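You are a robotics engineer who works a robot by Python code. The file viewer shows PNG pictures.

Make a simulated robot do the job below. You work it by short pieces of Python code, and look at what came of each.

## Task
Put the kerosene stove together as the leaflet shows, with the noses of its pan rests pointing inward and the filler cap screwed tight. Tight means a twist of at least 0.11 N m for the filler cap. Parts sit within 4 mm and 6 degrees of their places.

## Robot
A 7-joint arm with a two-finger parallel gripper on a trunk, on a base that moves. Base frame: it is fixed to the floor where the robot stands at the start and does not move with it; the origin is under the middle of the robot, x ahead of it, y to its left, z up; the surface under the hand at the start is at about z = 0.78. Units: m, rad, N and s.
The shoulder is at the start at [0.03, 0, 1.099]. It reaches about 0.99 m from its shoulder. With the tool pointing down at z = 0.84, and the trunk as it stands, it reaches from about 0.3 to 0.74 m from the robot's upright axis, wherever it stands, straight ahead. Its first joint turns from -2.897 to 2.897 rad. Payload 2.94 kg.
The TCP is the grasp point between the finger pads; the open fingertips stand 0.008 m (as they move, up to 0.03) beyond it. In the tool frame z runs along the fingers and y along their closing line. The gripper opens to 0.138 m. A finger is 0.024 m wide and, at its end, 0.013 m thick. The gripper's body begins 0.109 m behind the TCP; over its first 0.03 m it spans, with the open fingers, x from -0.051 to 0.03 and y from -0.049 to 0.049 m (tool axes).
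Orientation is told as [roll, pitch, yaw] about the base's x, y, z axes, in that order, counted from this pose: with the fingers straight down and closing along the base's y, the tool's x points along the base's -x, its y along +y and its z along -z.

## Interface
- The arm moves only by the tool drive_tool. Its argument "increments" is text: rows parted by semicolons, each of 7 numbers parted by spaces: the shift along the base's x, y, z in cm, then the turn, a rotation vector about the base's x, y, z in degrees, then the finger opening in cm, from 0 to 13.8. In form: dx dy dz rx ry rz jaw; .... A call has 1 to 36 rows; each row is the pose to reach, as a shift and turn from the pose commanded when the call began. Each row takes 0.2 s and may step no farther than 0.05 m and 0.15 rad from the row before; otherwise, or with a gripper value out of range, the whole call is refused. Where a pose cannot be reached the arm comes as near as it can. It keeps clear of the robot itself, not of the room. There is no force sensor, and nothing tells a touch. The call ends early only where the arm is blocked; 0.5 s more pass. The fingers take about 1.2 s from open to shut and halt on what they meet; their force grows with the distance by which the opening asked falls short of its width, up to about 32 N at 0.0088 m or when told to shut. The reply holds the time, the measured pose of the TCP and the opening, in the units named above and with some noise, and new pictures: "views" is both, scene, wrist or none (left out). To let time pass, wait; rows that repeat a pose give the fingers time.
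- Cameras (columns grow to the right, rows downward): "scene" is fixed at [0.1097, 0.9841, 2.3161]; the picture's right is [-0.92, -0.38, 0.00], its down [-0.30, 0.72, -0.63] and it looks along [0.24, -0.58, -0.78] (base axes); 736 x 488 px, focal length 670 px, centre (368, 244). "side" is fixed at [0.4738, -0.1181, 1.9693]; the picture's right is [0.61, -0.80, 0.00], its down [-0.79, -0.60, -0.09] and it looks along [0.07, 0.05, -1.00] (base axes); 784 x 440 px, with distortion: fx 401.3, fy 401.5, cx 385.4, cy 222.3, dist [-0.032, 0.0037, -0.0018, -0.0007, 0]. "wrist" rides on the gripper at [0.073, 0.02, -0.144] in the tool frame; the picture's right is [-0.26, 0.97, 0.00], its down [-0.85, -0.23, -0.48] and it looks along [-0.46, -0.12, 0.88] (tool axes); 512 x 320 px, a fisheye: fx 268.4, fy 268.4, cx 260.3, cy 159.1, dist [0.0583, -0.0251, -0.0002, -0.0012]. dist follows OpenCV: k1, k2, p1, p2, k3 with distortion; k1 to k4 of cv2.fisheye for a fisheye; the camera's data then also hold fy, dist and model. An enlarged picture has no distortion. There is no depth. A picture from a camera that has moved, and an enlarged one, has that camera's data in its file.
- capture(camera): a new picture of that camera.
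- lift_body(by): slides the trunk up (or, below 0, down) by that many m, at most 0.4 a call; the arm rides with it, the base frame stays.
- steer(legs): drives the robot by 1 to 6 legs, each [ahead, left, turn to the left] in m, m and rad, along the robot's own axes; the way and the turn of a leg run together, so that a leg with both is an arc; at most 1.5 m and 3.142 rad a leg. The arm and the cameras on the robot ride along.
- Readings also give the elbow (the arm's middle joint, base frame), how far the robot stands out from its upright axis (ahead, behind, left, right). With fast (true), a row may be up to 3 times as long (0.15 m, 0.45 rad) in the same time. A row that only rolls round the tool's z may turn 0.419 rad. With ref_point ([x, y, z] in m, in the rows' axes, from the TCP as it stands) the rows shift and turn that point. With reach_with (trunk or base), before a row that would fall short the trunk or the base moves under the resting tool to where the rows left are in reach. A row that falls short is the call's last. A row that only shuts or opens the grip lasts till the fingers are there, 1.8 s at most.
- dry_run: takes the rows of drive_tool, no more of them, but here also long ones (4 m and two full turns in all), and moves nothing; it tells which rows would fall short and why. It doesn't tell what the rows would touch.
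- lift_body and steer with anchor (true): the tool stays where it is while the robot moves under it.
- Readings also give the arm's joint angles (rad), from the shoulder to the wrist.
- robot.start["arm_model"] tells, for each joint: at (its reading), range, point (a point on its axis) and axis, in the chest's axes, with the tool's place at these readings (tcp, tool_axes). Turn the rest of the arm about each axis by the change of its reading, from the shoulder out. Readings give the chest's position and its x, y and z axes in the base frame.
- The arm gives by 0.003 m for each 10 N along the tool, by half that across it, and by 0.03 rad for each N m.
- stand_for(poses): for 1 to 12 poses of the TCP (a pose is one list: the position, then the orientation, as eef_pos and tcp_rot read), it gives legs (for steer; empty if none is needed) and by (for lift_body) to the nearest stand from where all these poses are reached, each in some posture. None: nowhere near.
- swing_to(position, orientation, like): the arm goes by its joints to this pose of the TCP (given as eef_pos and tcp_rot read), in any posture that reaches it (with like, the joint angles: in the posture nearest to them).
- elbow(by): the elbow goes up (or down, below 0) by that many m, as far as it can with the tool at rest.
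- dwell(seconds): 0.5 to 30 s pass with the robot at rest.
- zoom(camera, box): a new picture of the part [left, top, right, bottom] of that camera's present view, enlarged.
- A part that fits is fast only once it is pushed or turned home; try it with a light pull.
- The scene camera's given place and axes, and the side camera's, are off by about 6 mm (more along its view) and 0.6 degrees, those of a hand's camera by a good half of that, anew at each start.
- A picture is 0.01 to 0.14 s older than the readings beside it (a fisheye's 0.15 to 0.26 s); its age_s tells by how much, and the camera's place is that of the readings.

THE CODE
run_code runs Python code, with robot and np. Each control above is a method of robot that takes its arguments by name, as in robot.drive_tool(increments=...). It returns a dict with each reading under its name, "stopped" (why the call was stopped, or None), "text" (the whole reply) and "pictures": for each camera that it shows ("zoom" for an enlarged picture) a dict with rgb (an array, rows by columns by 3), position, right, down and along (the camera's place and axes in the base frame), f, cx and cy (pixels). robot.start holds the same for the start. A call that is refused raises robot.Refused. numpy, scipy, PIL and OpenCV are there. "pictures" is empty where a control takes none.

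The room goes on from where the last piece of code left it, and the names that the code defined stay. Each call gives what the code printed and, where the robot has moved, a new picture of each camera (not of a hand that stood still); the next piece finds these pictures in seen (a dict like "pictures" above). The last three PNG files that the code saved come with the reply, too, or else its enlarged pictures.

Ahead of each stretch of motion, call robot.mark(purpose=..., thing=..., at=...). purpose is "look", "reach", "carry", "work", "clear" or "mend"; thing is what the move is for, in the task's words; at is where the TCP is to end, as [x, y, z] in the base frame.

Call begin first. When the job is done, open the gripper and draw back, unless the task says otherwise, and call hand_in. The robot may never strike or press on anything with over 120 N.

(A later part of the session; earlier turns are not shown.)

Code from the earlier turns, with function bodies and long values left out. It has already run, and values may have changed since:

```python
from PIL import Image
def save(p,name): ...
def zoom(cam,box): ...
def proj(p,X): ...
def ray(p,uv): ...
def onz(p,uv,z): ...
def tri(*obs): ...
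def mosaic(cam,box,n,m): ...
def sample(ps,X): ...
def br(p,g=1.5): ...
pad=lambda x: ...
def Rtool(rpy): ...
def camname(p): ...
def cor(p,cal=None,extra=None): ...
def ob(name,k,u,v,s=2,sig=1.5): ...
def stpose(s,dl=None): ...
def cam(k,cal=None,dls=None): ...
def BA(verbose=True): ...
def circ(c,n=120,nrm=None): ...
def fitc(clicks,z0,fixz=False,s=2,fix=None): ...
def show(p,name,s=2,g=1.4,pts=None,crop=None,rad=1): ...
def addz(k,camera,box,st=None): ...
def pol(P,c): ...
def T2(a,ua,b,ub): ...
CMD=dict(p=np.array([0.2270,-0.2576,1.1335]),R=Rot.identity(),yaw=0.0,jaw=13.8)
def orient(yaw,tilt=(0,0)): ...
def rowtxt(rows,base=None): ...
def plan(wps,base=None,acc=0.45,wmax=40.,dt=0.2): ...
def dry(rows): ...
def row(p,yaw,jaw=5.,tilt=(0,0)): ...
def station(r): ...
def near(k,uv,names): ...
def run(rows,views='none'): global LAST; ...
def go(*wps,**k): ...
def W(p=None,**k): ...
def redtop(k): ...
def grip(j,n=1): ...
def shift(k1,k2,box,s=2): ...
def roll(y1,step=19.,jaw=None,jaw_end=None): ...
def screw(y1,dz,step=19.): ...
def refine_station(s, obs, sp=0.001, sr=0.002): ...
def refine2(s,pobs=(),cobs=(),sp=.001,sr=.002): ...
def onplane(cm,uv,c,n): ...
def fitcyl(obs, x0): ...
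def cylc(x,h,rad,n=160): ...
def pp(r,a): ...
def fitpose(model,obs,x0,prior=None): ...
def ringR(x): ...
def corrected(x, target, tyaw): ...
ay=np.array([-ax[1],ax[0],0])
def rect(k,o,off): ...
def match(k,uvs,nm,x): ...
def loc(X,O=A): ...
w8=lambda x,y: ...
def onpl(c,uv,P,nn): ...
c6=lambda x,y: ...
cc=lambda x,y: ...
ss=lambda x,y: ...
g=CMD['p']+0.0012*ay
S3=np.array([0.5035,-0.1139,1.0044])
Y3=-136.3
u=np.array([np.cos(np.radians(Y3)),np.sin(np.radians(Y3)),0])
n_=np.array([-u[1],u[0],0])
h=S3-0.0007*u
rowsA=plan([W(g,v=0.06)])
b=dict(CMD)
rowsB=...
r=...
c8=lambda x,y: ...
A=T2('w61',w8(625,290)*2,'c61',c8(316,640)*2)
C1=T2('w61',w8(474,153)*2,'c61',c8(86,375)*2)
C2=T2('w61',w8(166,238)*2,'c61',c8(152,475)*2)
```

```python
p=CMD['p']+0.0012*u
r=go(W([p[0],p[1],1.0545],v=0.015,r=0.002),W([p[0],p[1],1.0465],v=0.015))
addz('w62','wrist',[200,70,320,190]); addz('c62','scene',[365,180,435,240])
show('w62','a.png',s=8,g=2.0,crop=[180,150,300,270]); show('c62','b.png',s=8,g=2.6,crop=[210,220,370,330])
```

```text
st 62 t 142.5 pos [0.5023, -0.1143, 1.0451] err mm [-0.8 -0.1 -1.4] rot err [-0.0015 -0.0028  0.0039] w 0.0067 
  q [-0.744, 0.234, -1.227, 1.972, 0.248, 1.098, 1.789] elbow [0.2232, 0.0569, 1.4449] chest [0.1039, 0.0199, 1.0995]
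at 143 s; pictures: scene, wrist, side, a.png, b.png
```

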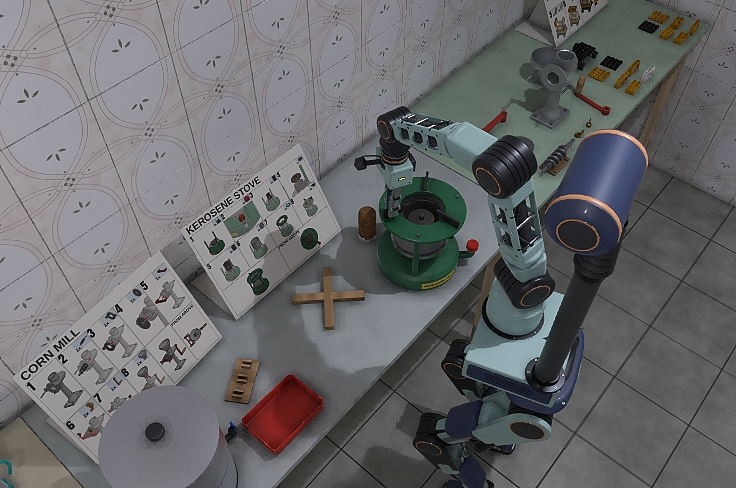

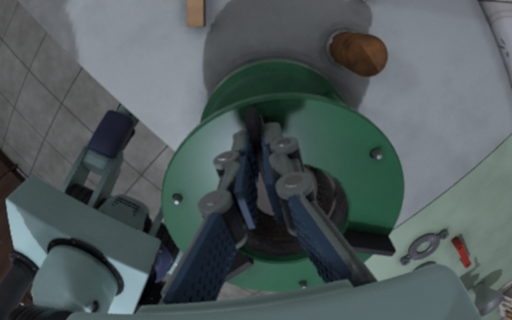

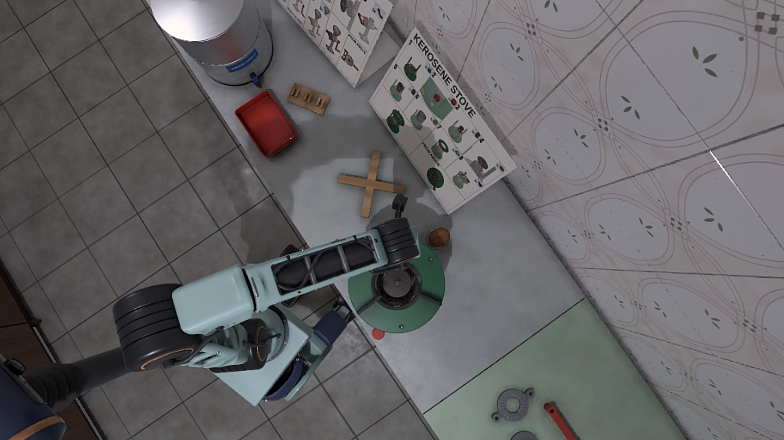

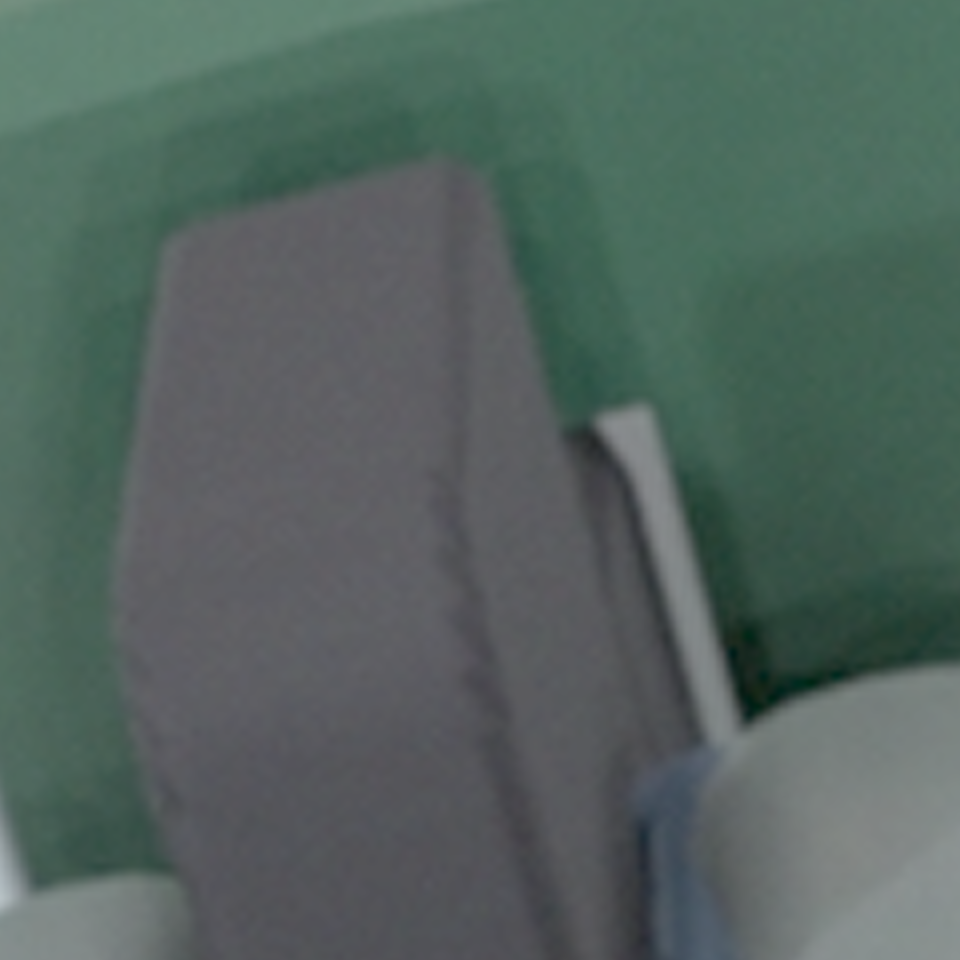

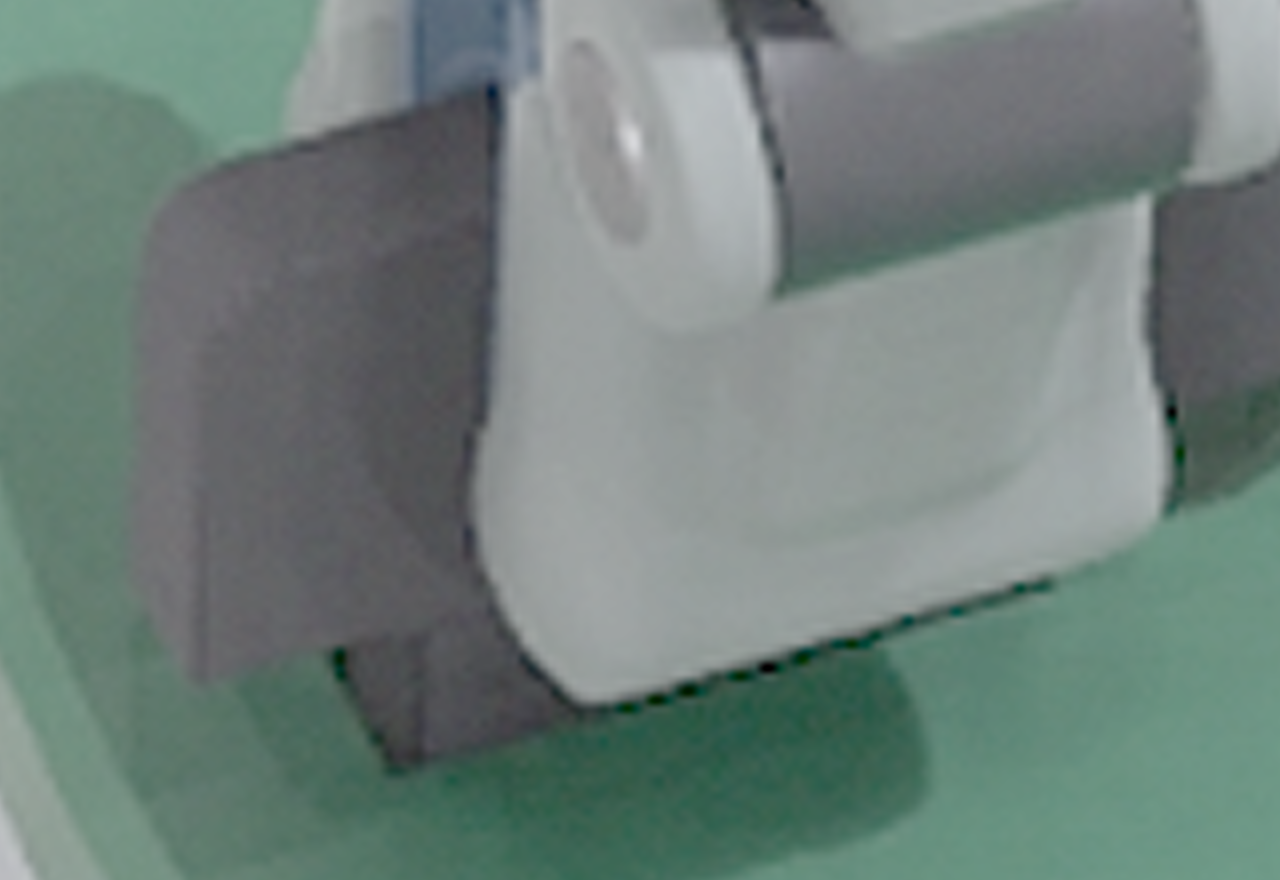

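```python
Cx=T2('w62',w8(166,238)*2,'c62',c8(200,690)*2); gap=Cx[2]-1.0044; print(gap)
p=CMD['p'].copy(); gap=float(np.clip(gap,0.006,0.0095))
r=go(W([p[0],p[1],p[2]-gap-0.0012],v=0.02))
addz('w63','wrist',[200,70,320,190]); addz('c63','scene',[365,180,435,240])
show('w63','a.png'); show('c63','b.png',s=8,g=2.6,crop=[210,240,370,350]); show('c63','c.png')
```

```text
[ 0.5175 -0.0953  1.0129] [0.0001 0.0001]
0.008514713387123507
st 63 t 143.4 pos [0.5031, -0.1142, 1.0377] err mm [-0.   0.   0.9] rot err [-0.0014 -0.0014  0.0019] w 0.0067 
  q [-0.724, 0.253, -1.211, 1.984, 0.269, 1.082, 1.772] elbow [0.2343, 0.0635, 1.4438] chest [0.104, 0.0201, 1.0995]
at 143 s; pictures: scene, wrist, side, a.png, b.png, c.png
```

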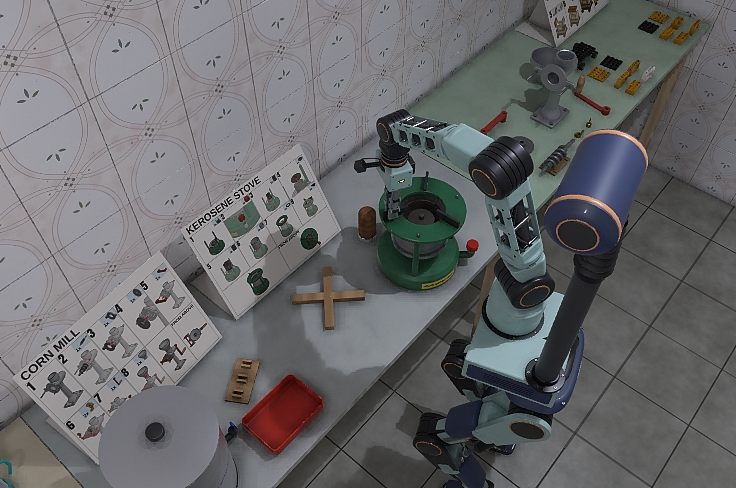

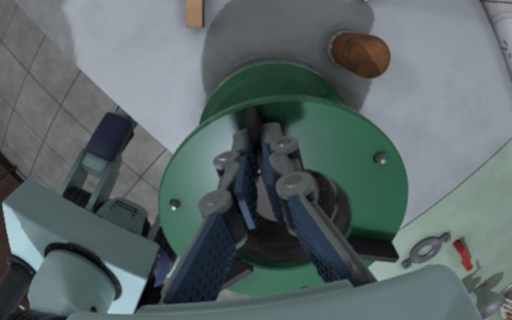

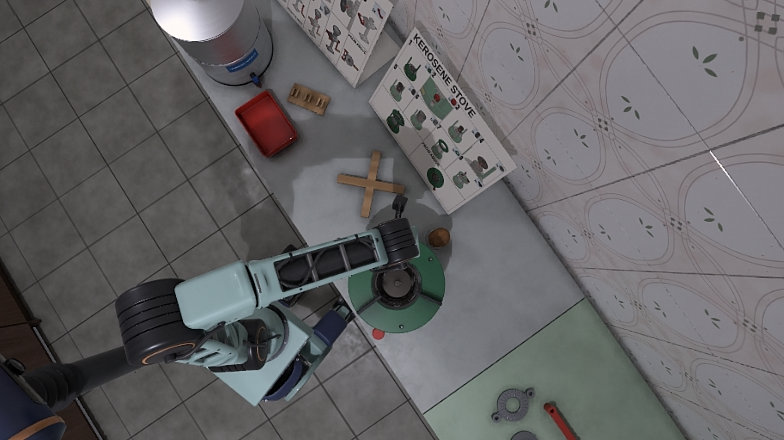

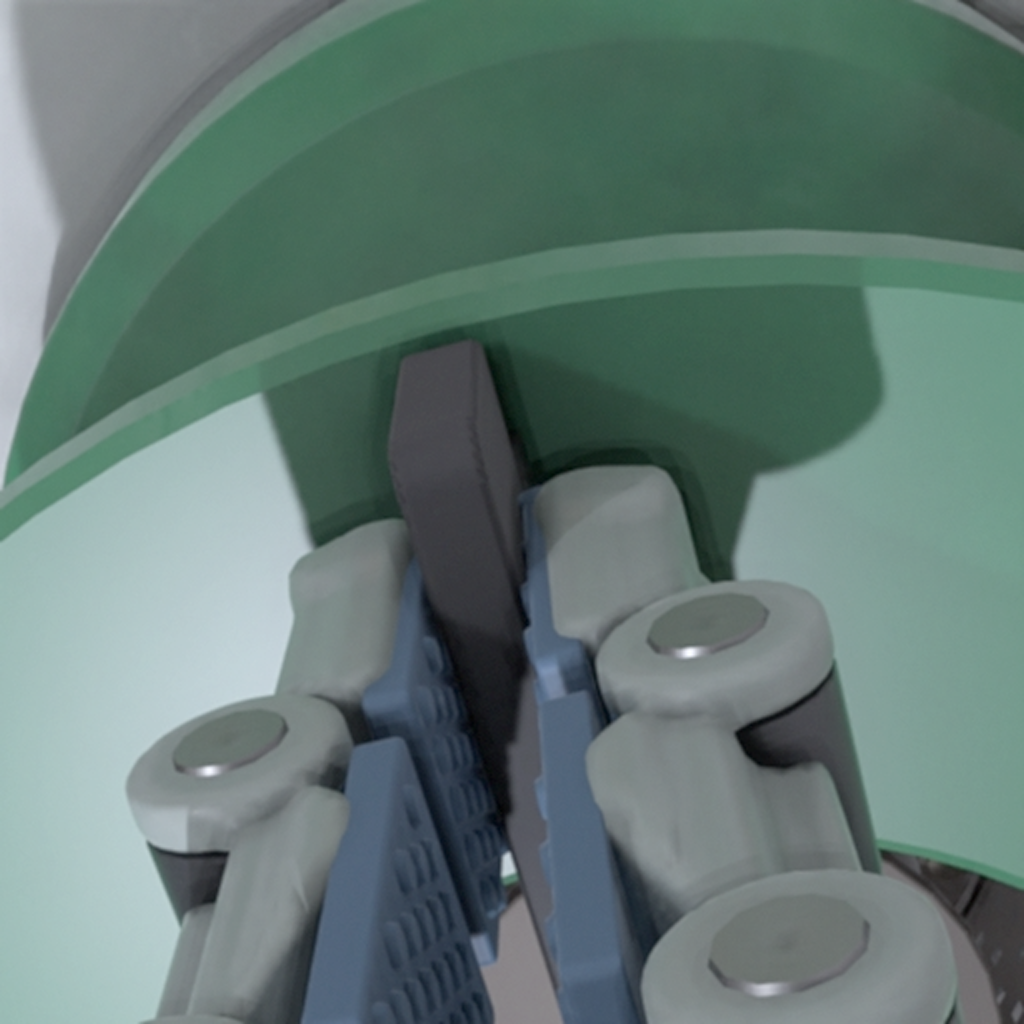

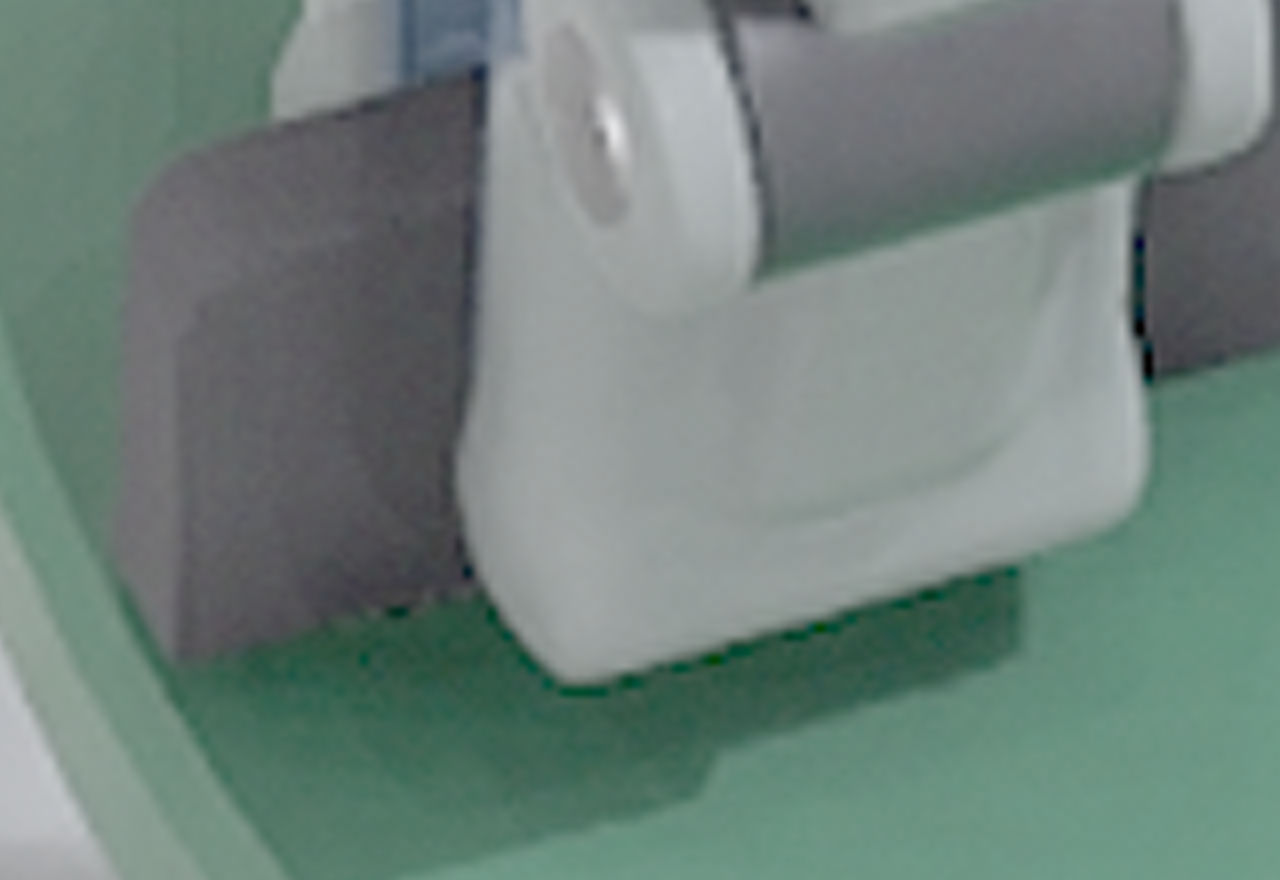

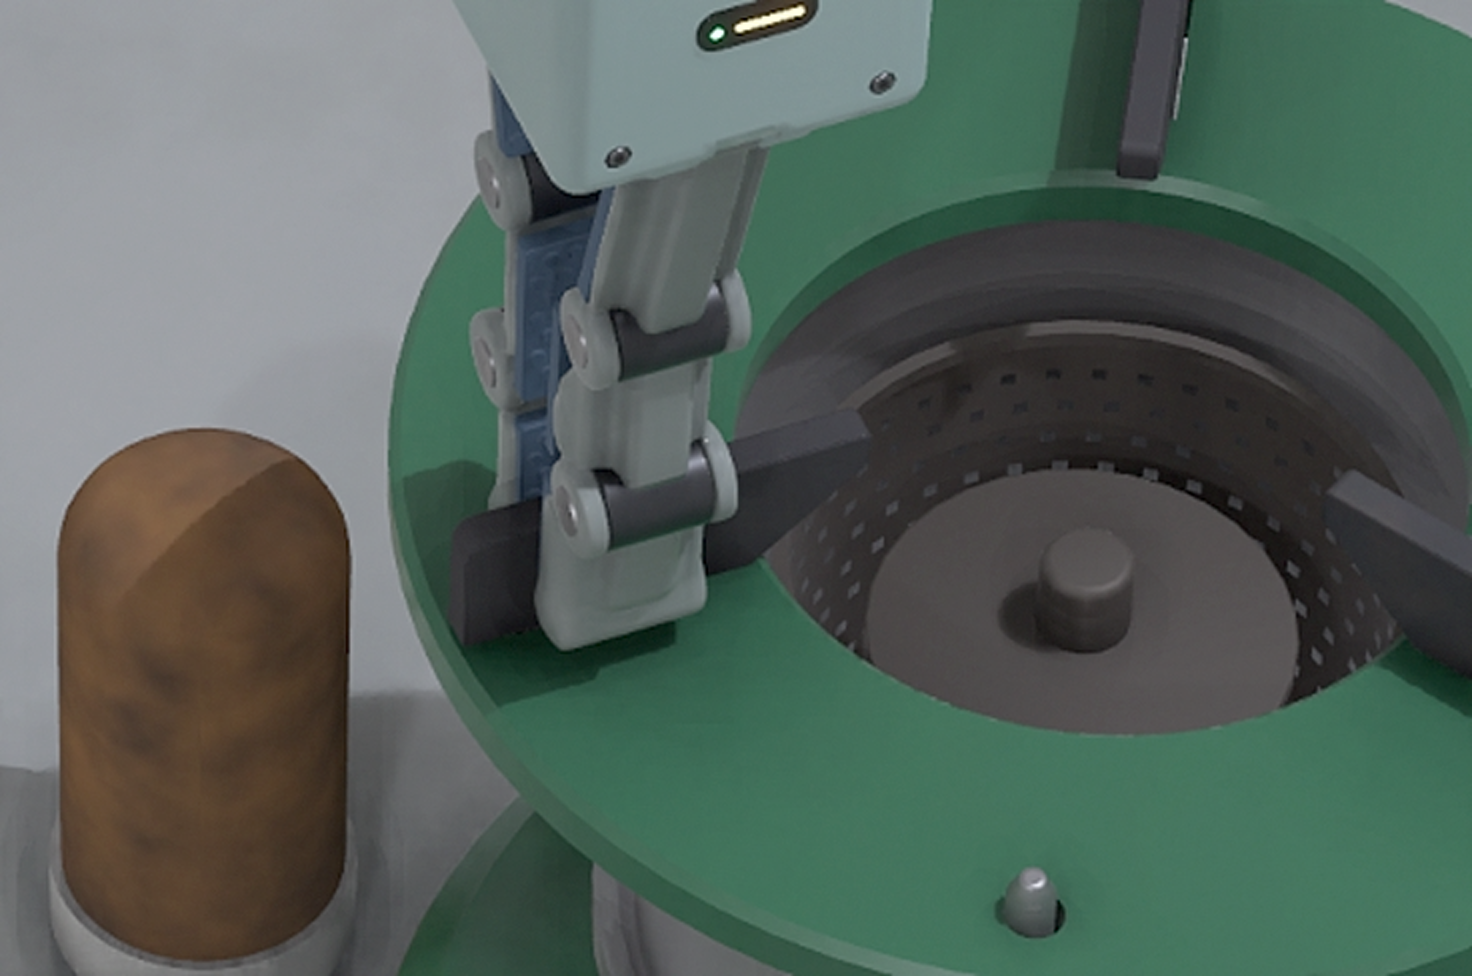

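```python
Cx=T2('w63',w8(166,238)*2,'c63',np.array([210+178/8,240+668/8])*2); print(Cx[2]-1.0044)
p=CMD['p']+np.array([0,0,-0.0014])
rows1=[(p,CMD['yaw'],0.0,(0,0)),(p,CMD['yaw'],2.4,(0,0))]
b=dict(CMD); b.update(p=p,jaw=2.4)
E=np.array([0.55,0.10,1.15])
rows2=plan([W([p[0],p[1],1.13],v=0.10,r=0.04),W(E,jaw=8.0)],base=b)
r=dry(rows1+rows2); print(r['text'][:200])
if 'every row' in r['text']:
    robot.mark(purpose='clear',thing='pan rest 3',at=[float(a) for a in E])
    r=run(rows1); r=run(rows2)
    addz('c65','scene',[370,165,490,295]); addz('s65','side',[345,232,450,345]); addz('lf','scene',[175,135,350,325])
    show('c65','a.png'); show('s65','b.png'); show('lf','c.png')
```

```text
[ 0.5181 -0.0952  1.0045] [0.0001 0.0001]
5.824679353860773e-05
every row is in reach
every row is in reach
st 64 t 144.1 pos [0.5037, -0.1143, 1.0359] err mm [ 0.6 -0.1  0.5] rot err [-0.0014 -0.0014  0.0019] w 0.0241 
  q [-0.721, 0.257, -1.208, 1.988, 0.272, 1.077, 1.768] elbow [0.2277, 0.0664, 1.4446] chest [0.1039, 0.0201, 1.0994]
st 65 t 146.6 pos [0.5507, 0.1007, 1.1503] err mm [0.7 0.7 0.3] rot err [-0.0036 -0.002   0.0029] w 0.0799 
  q [-1.162, 0.232, -1.143, 1.639, 0.209, 1.408, 2.372] elbow [0.2035, 0.0962, 1.4461] chest [0.104, 0.0201, 1.0992]
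at 147 s; pictures: scene, wrist, side, a.png, b.png, c.png
```

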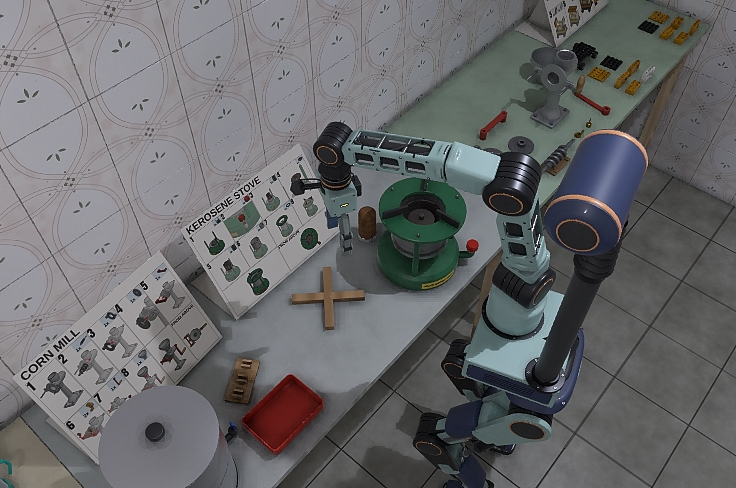

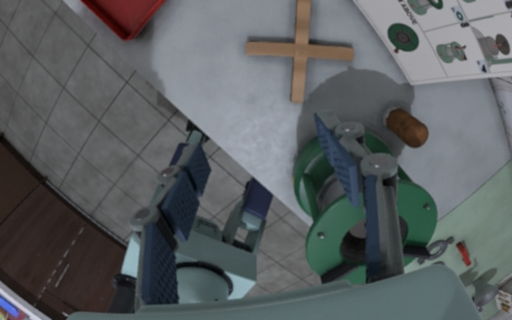

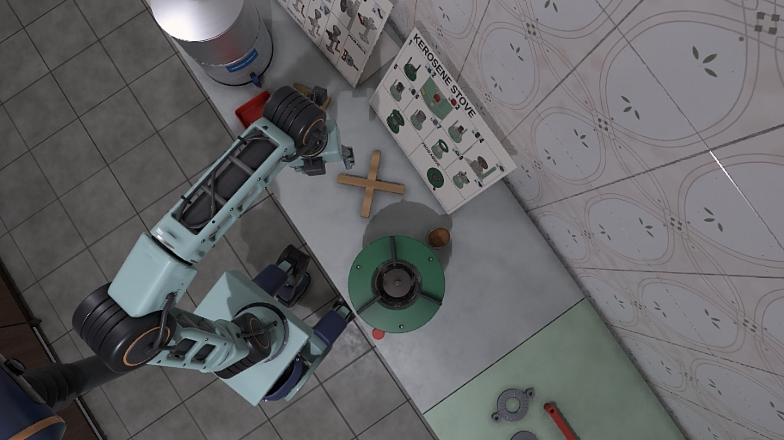

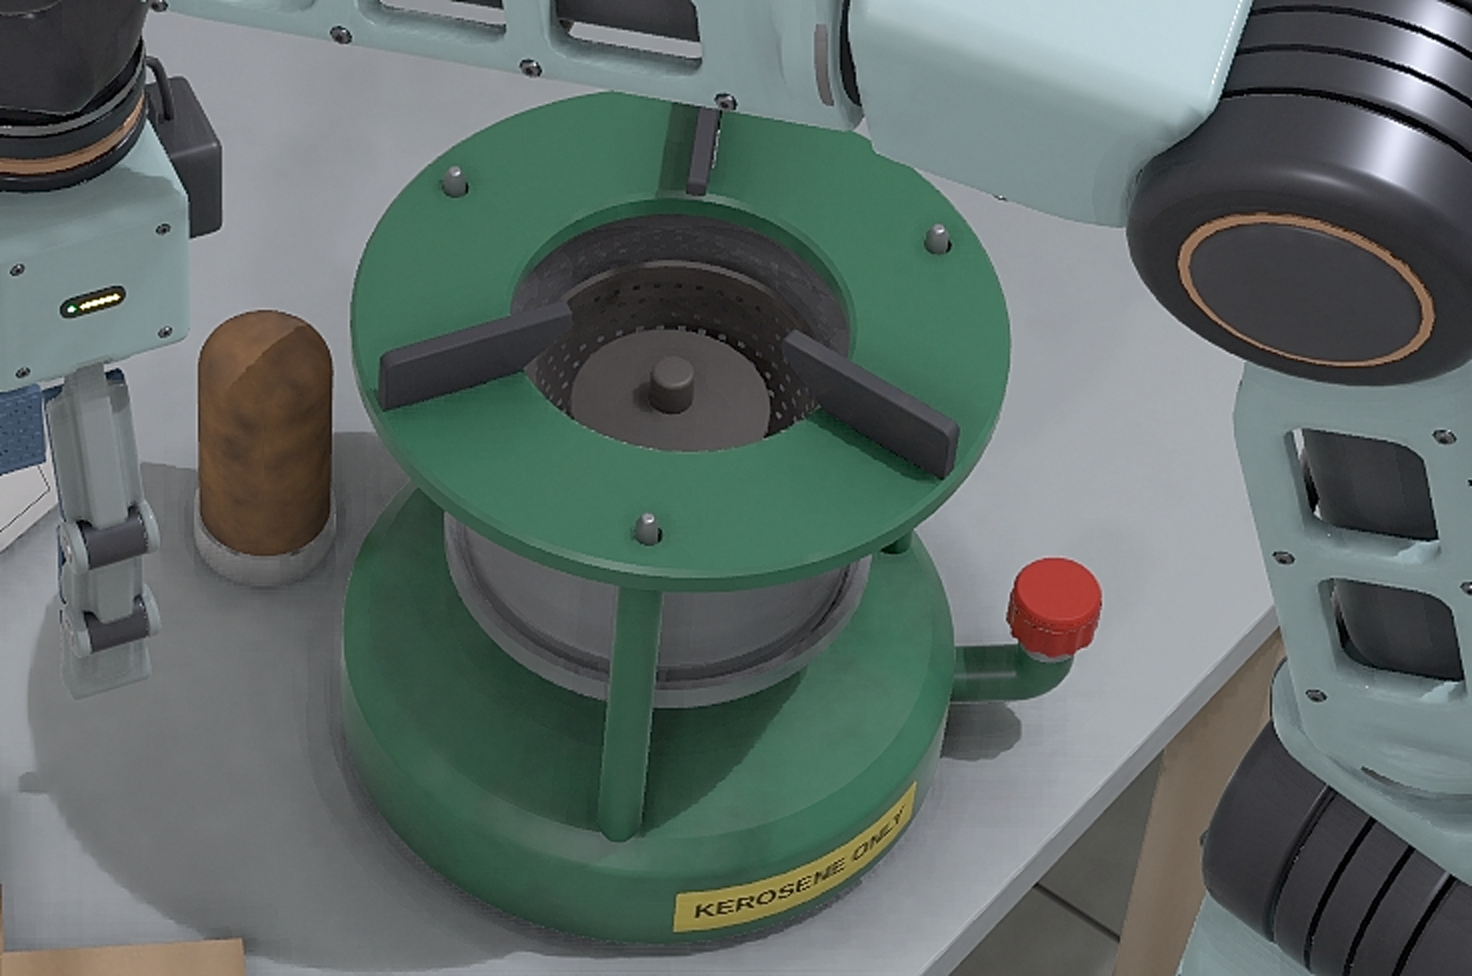

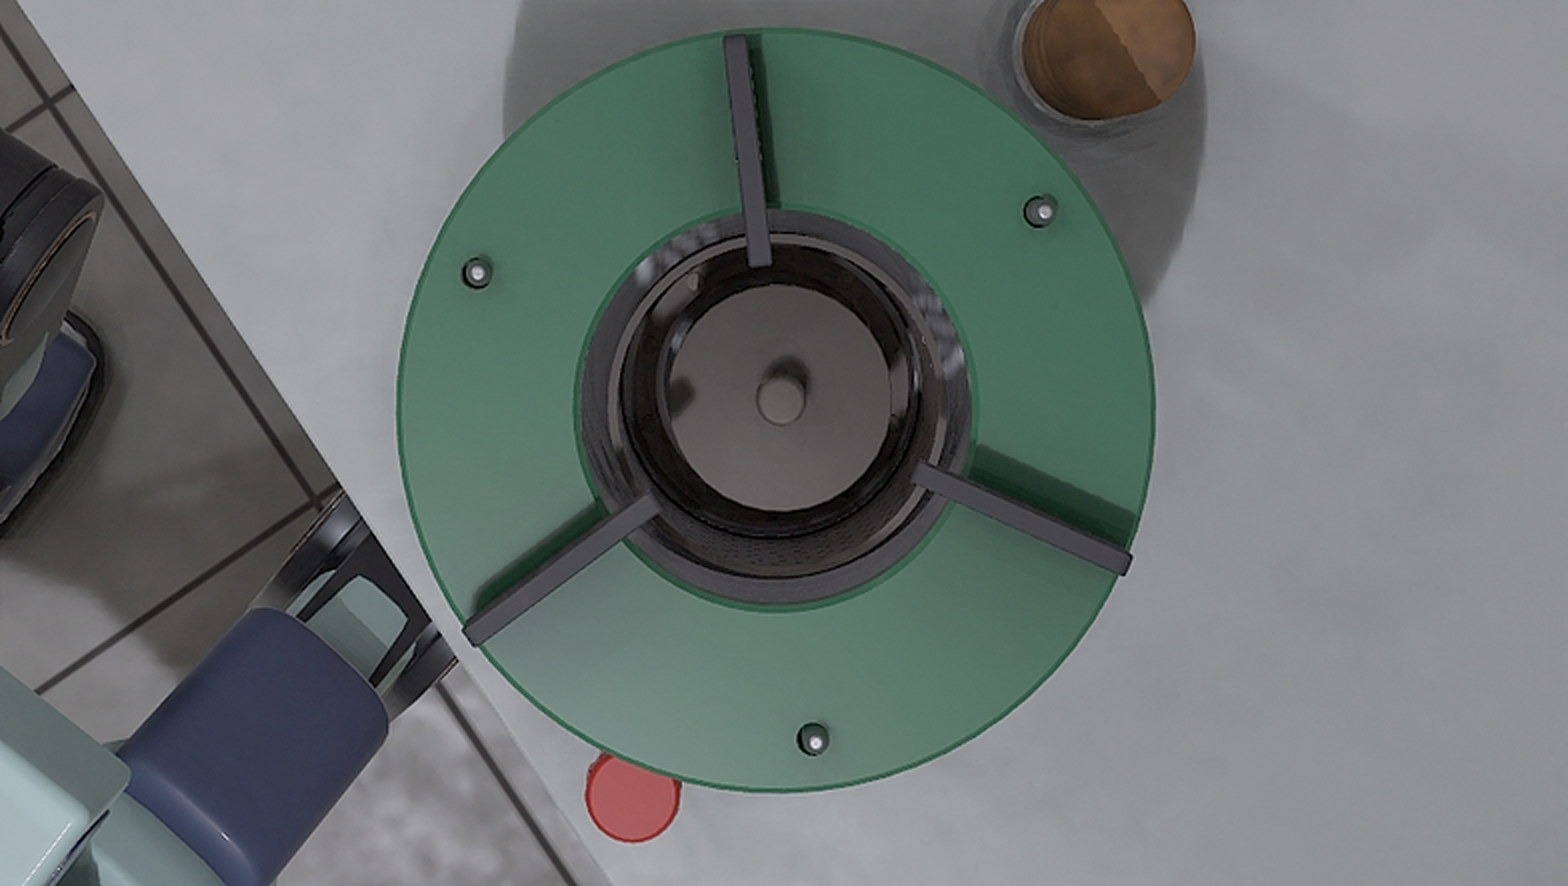

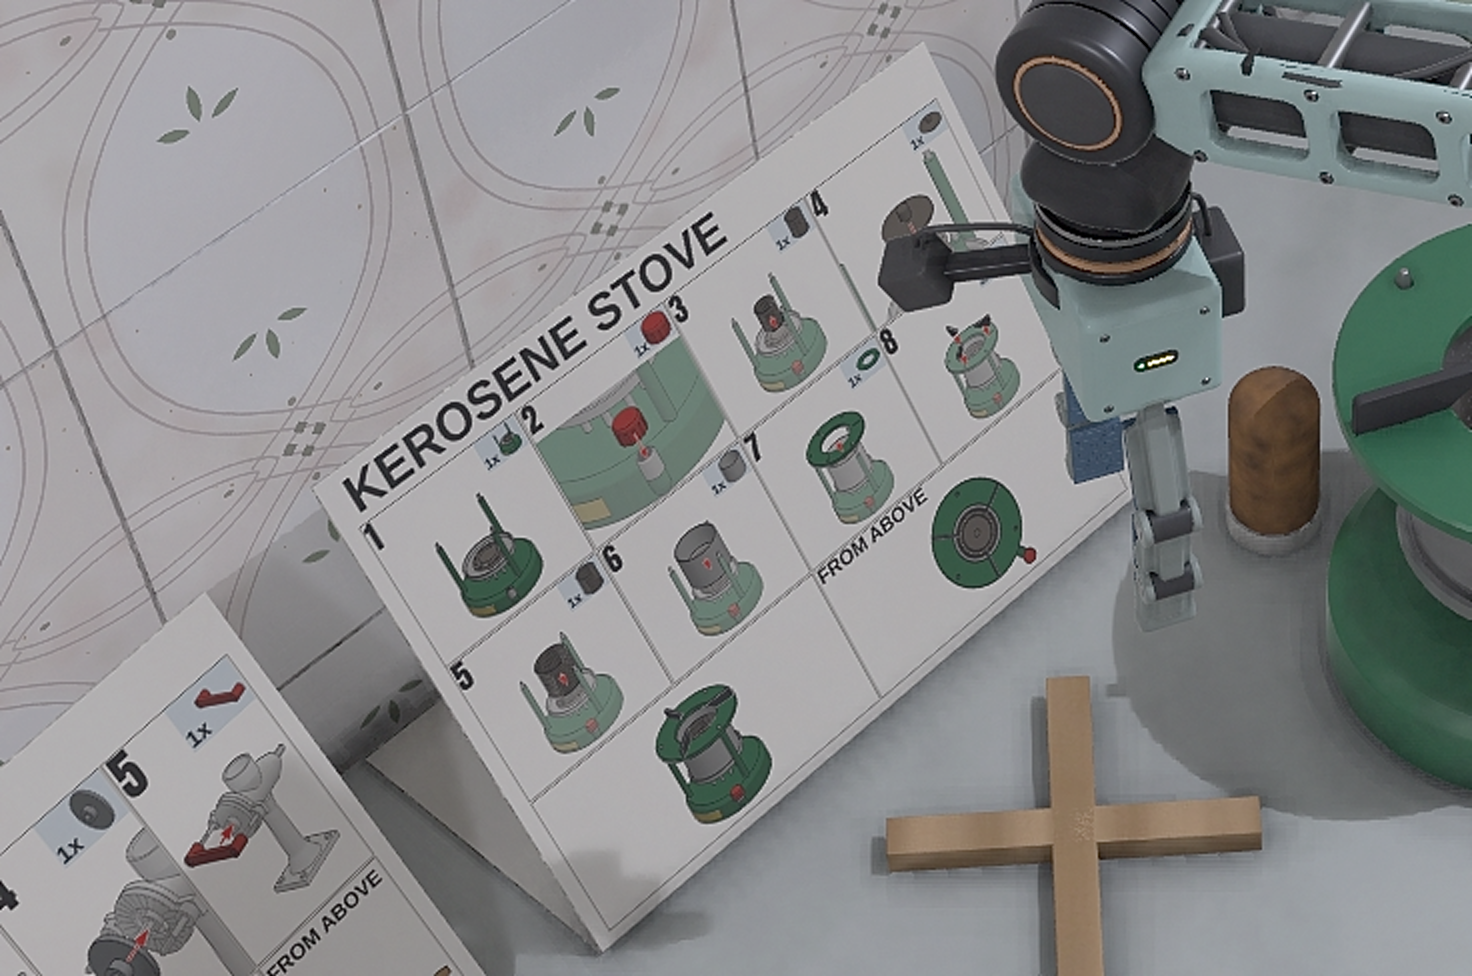

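```python
cen=np.array([0.4386,-0.1757])
for nm,a,b_ in (('rest1 nose',(791,336),(655,502)),('rest2 nose',(697,183),(921,473)),('rest3 nose',(563,308),(761,262)),('rest1 tail',(946,426),(475,634)),('rest3 tail',(389,358),(735,42))):
    print(nm,end=' '); X=T2('c65',a,'s65',b_); print('   r',round(np.hypot(*(X[:2]-cen)),4),'az',round(np.degrees(np.arctan2(X[1]-cen[1],X[0]-cen[0])),1))
s0=robot.start['pictures']; 
n1=robot.capture(camera='scene')['pictures']['scene']['rgb']; n2=robot.capture(camera='side')['pictures']['side']['rgb']
Image.fromarray(np.vstack([s0['scene']['rgb'],n1]).astype(np.uint8)).resize((1104,1464)).save('a.png')
Image.fromarray(np.vstack([s0['side']['rgb'],n2]).astype(np.uint8)).resize((1176,1320)).save('b.png')
addz('cap65','scene',[455,230,490,265]); show('cap65','c.png',s=1)
```

```text
rest1 nose [ 0.3952 -0.1627  1.0273] [0.0002 0.0002]
   r 0.0453 az 163.3
rest2 nose [ 0.45   -0.2205  1.0256] [0.0002 0.0002]
   r 0.0462 az -75.7
rest3 nose [ 0.4715 -0.1444  1.0275] [0.0006 0.0006]
   r 0.0454 az 43.5
rest1 tail [ 0.3327 -0.1436  1.028 ] [0.0002 0.0002]
   r 0.1107 az 163.2
rest3 tail [ 0.5186 -0.0985  1.0285] [0.0001 0.0001]
   r 0.1112 az 44.0
at 147 s; pictures: a.png, b.png, c.png
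```

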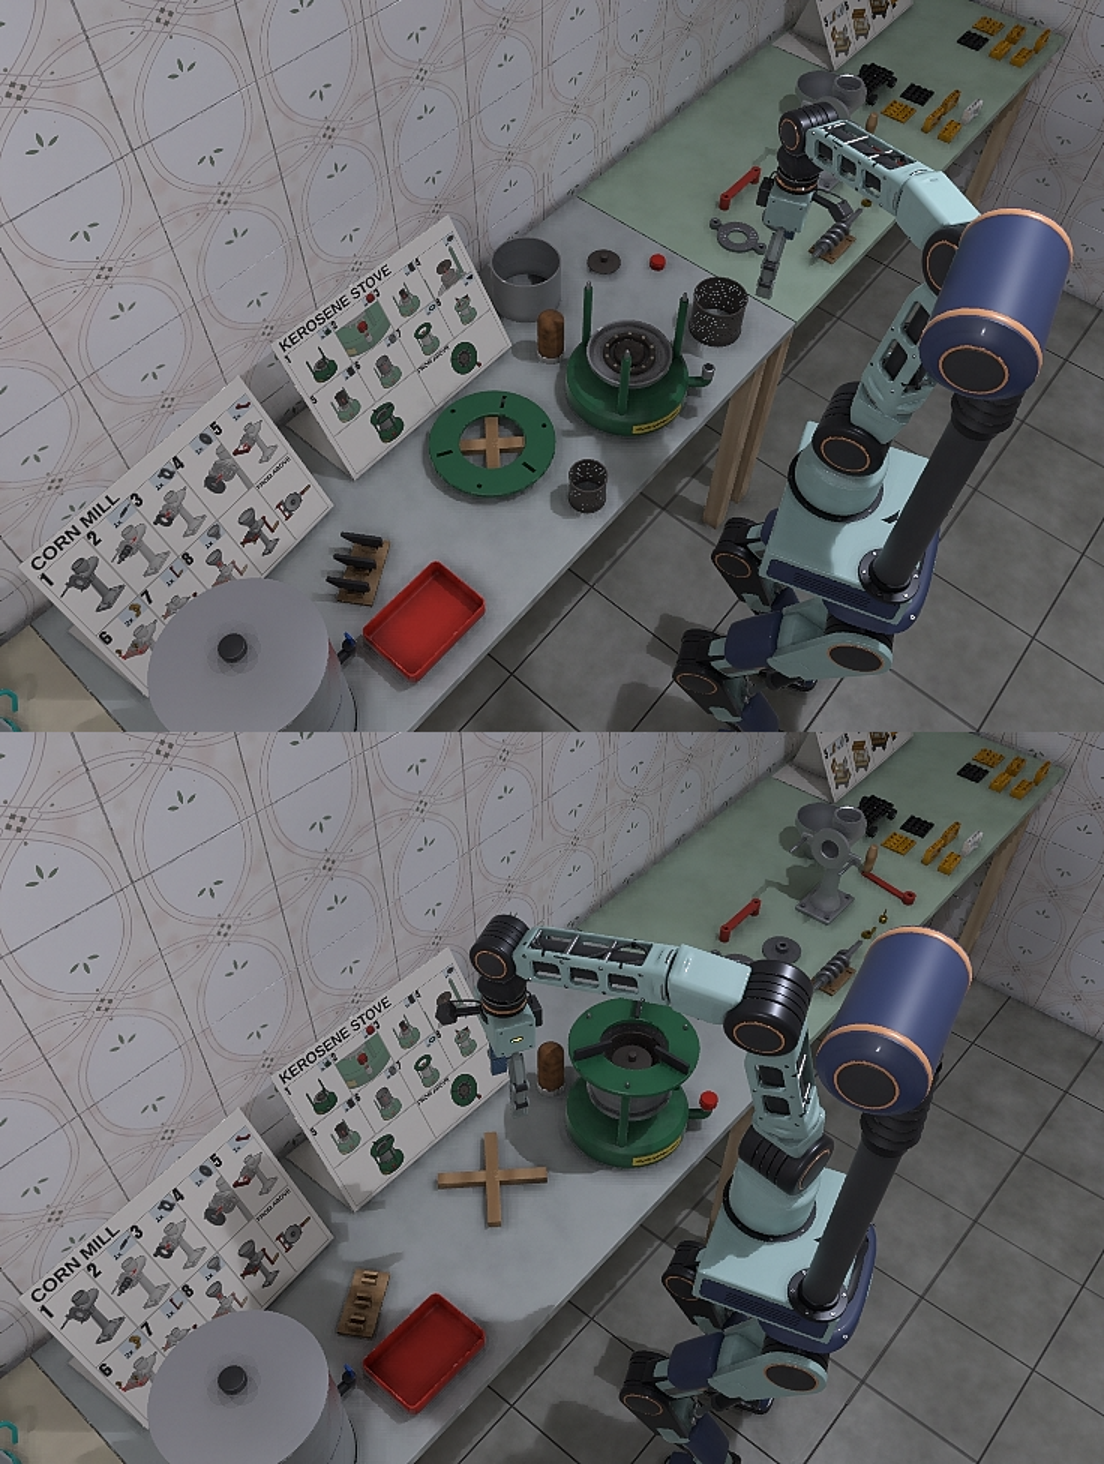

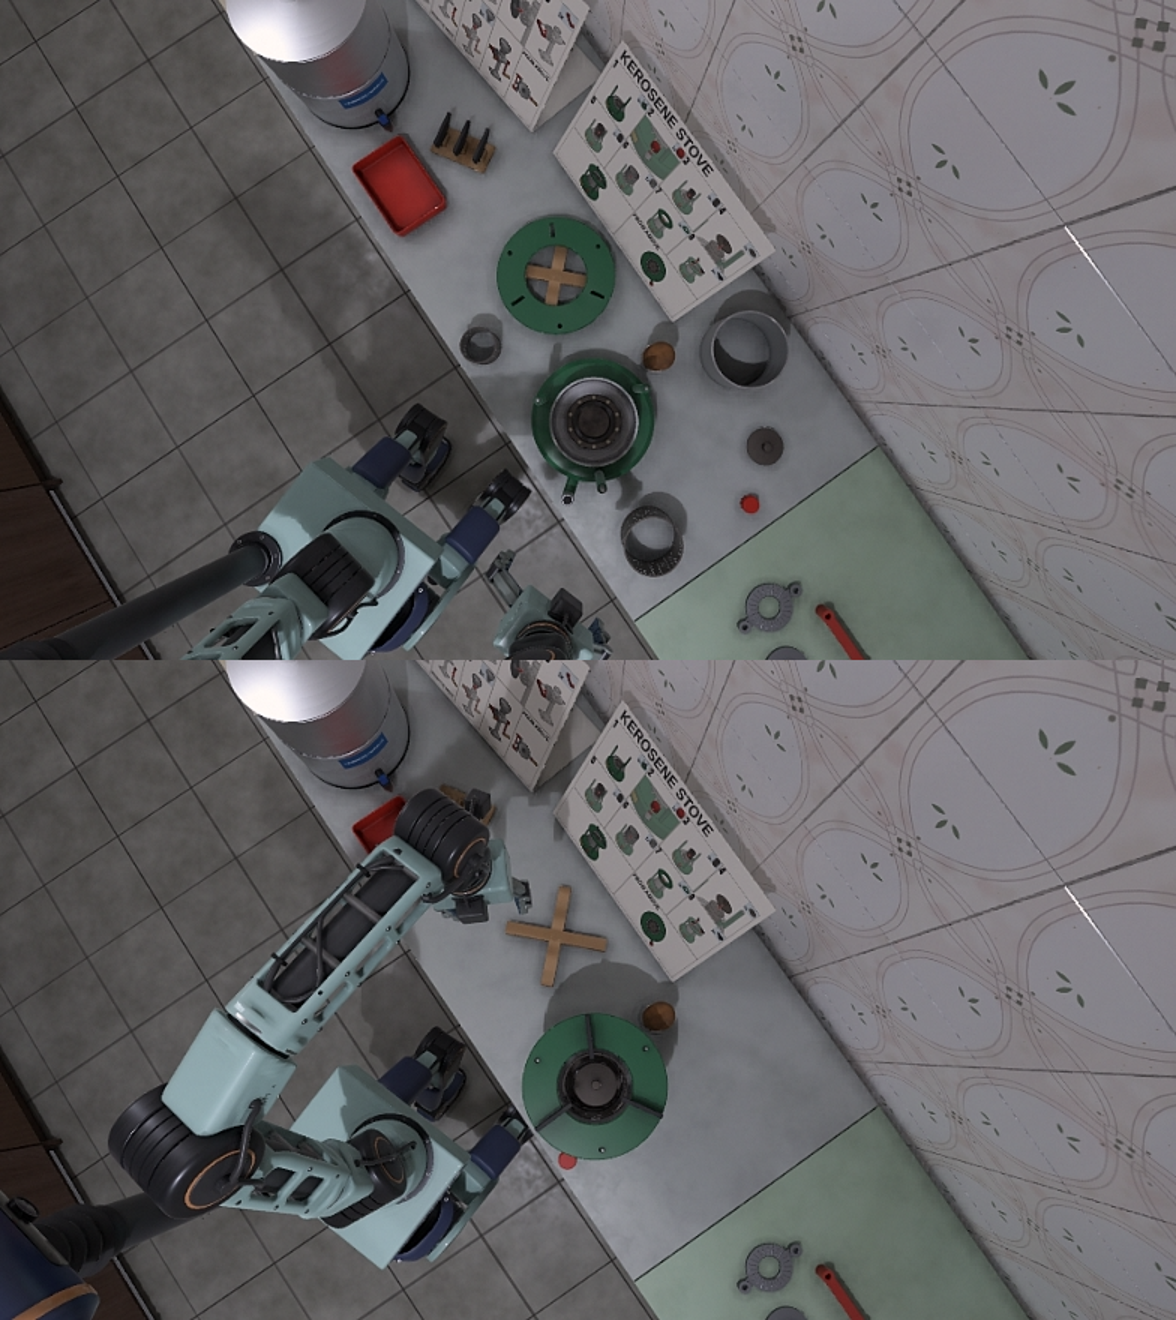

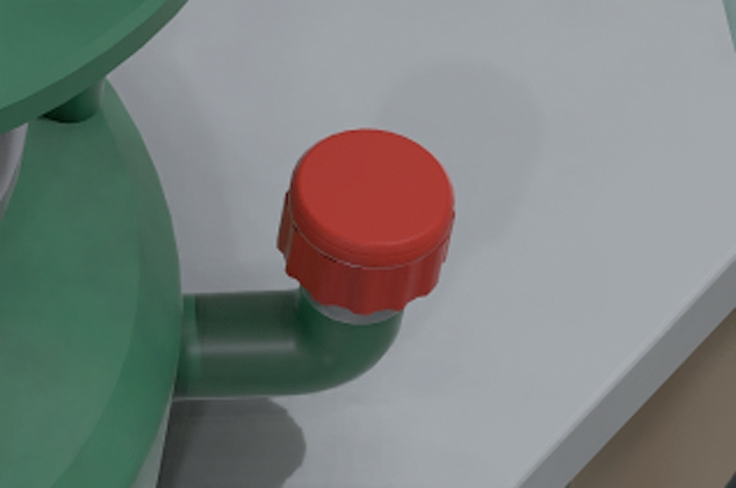

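Request:
hand_in()

```text
Handed in.
```

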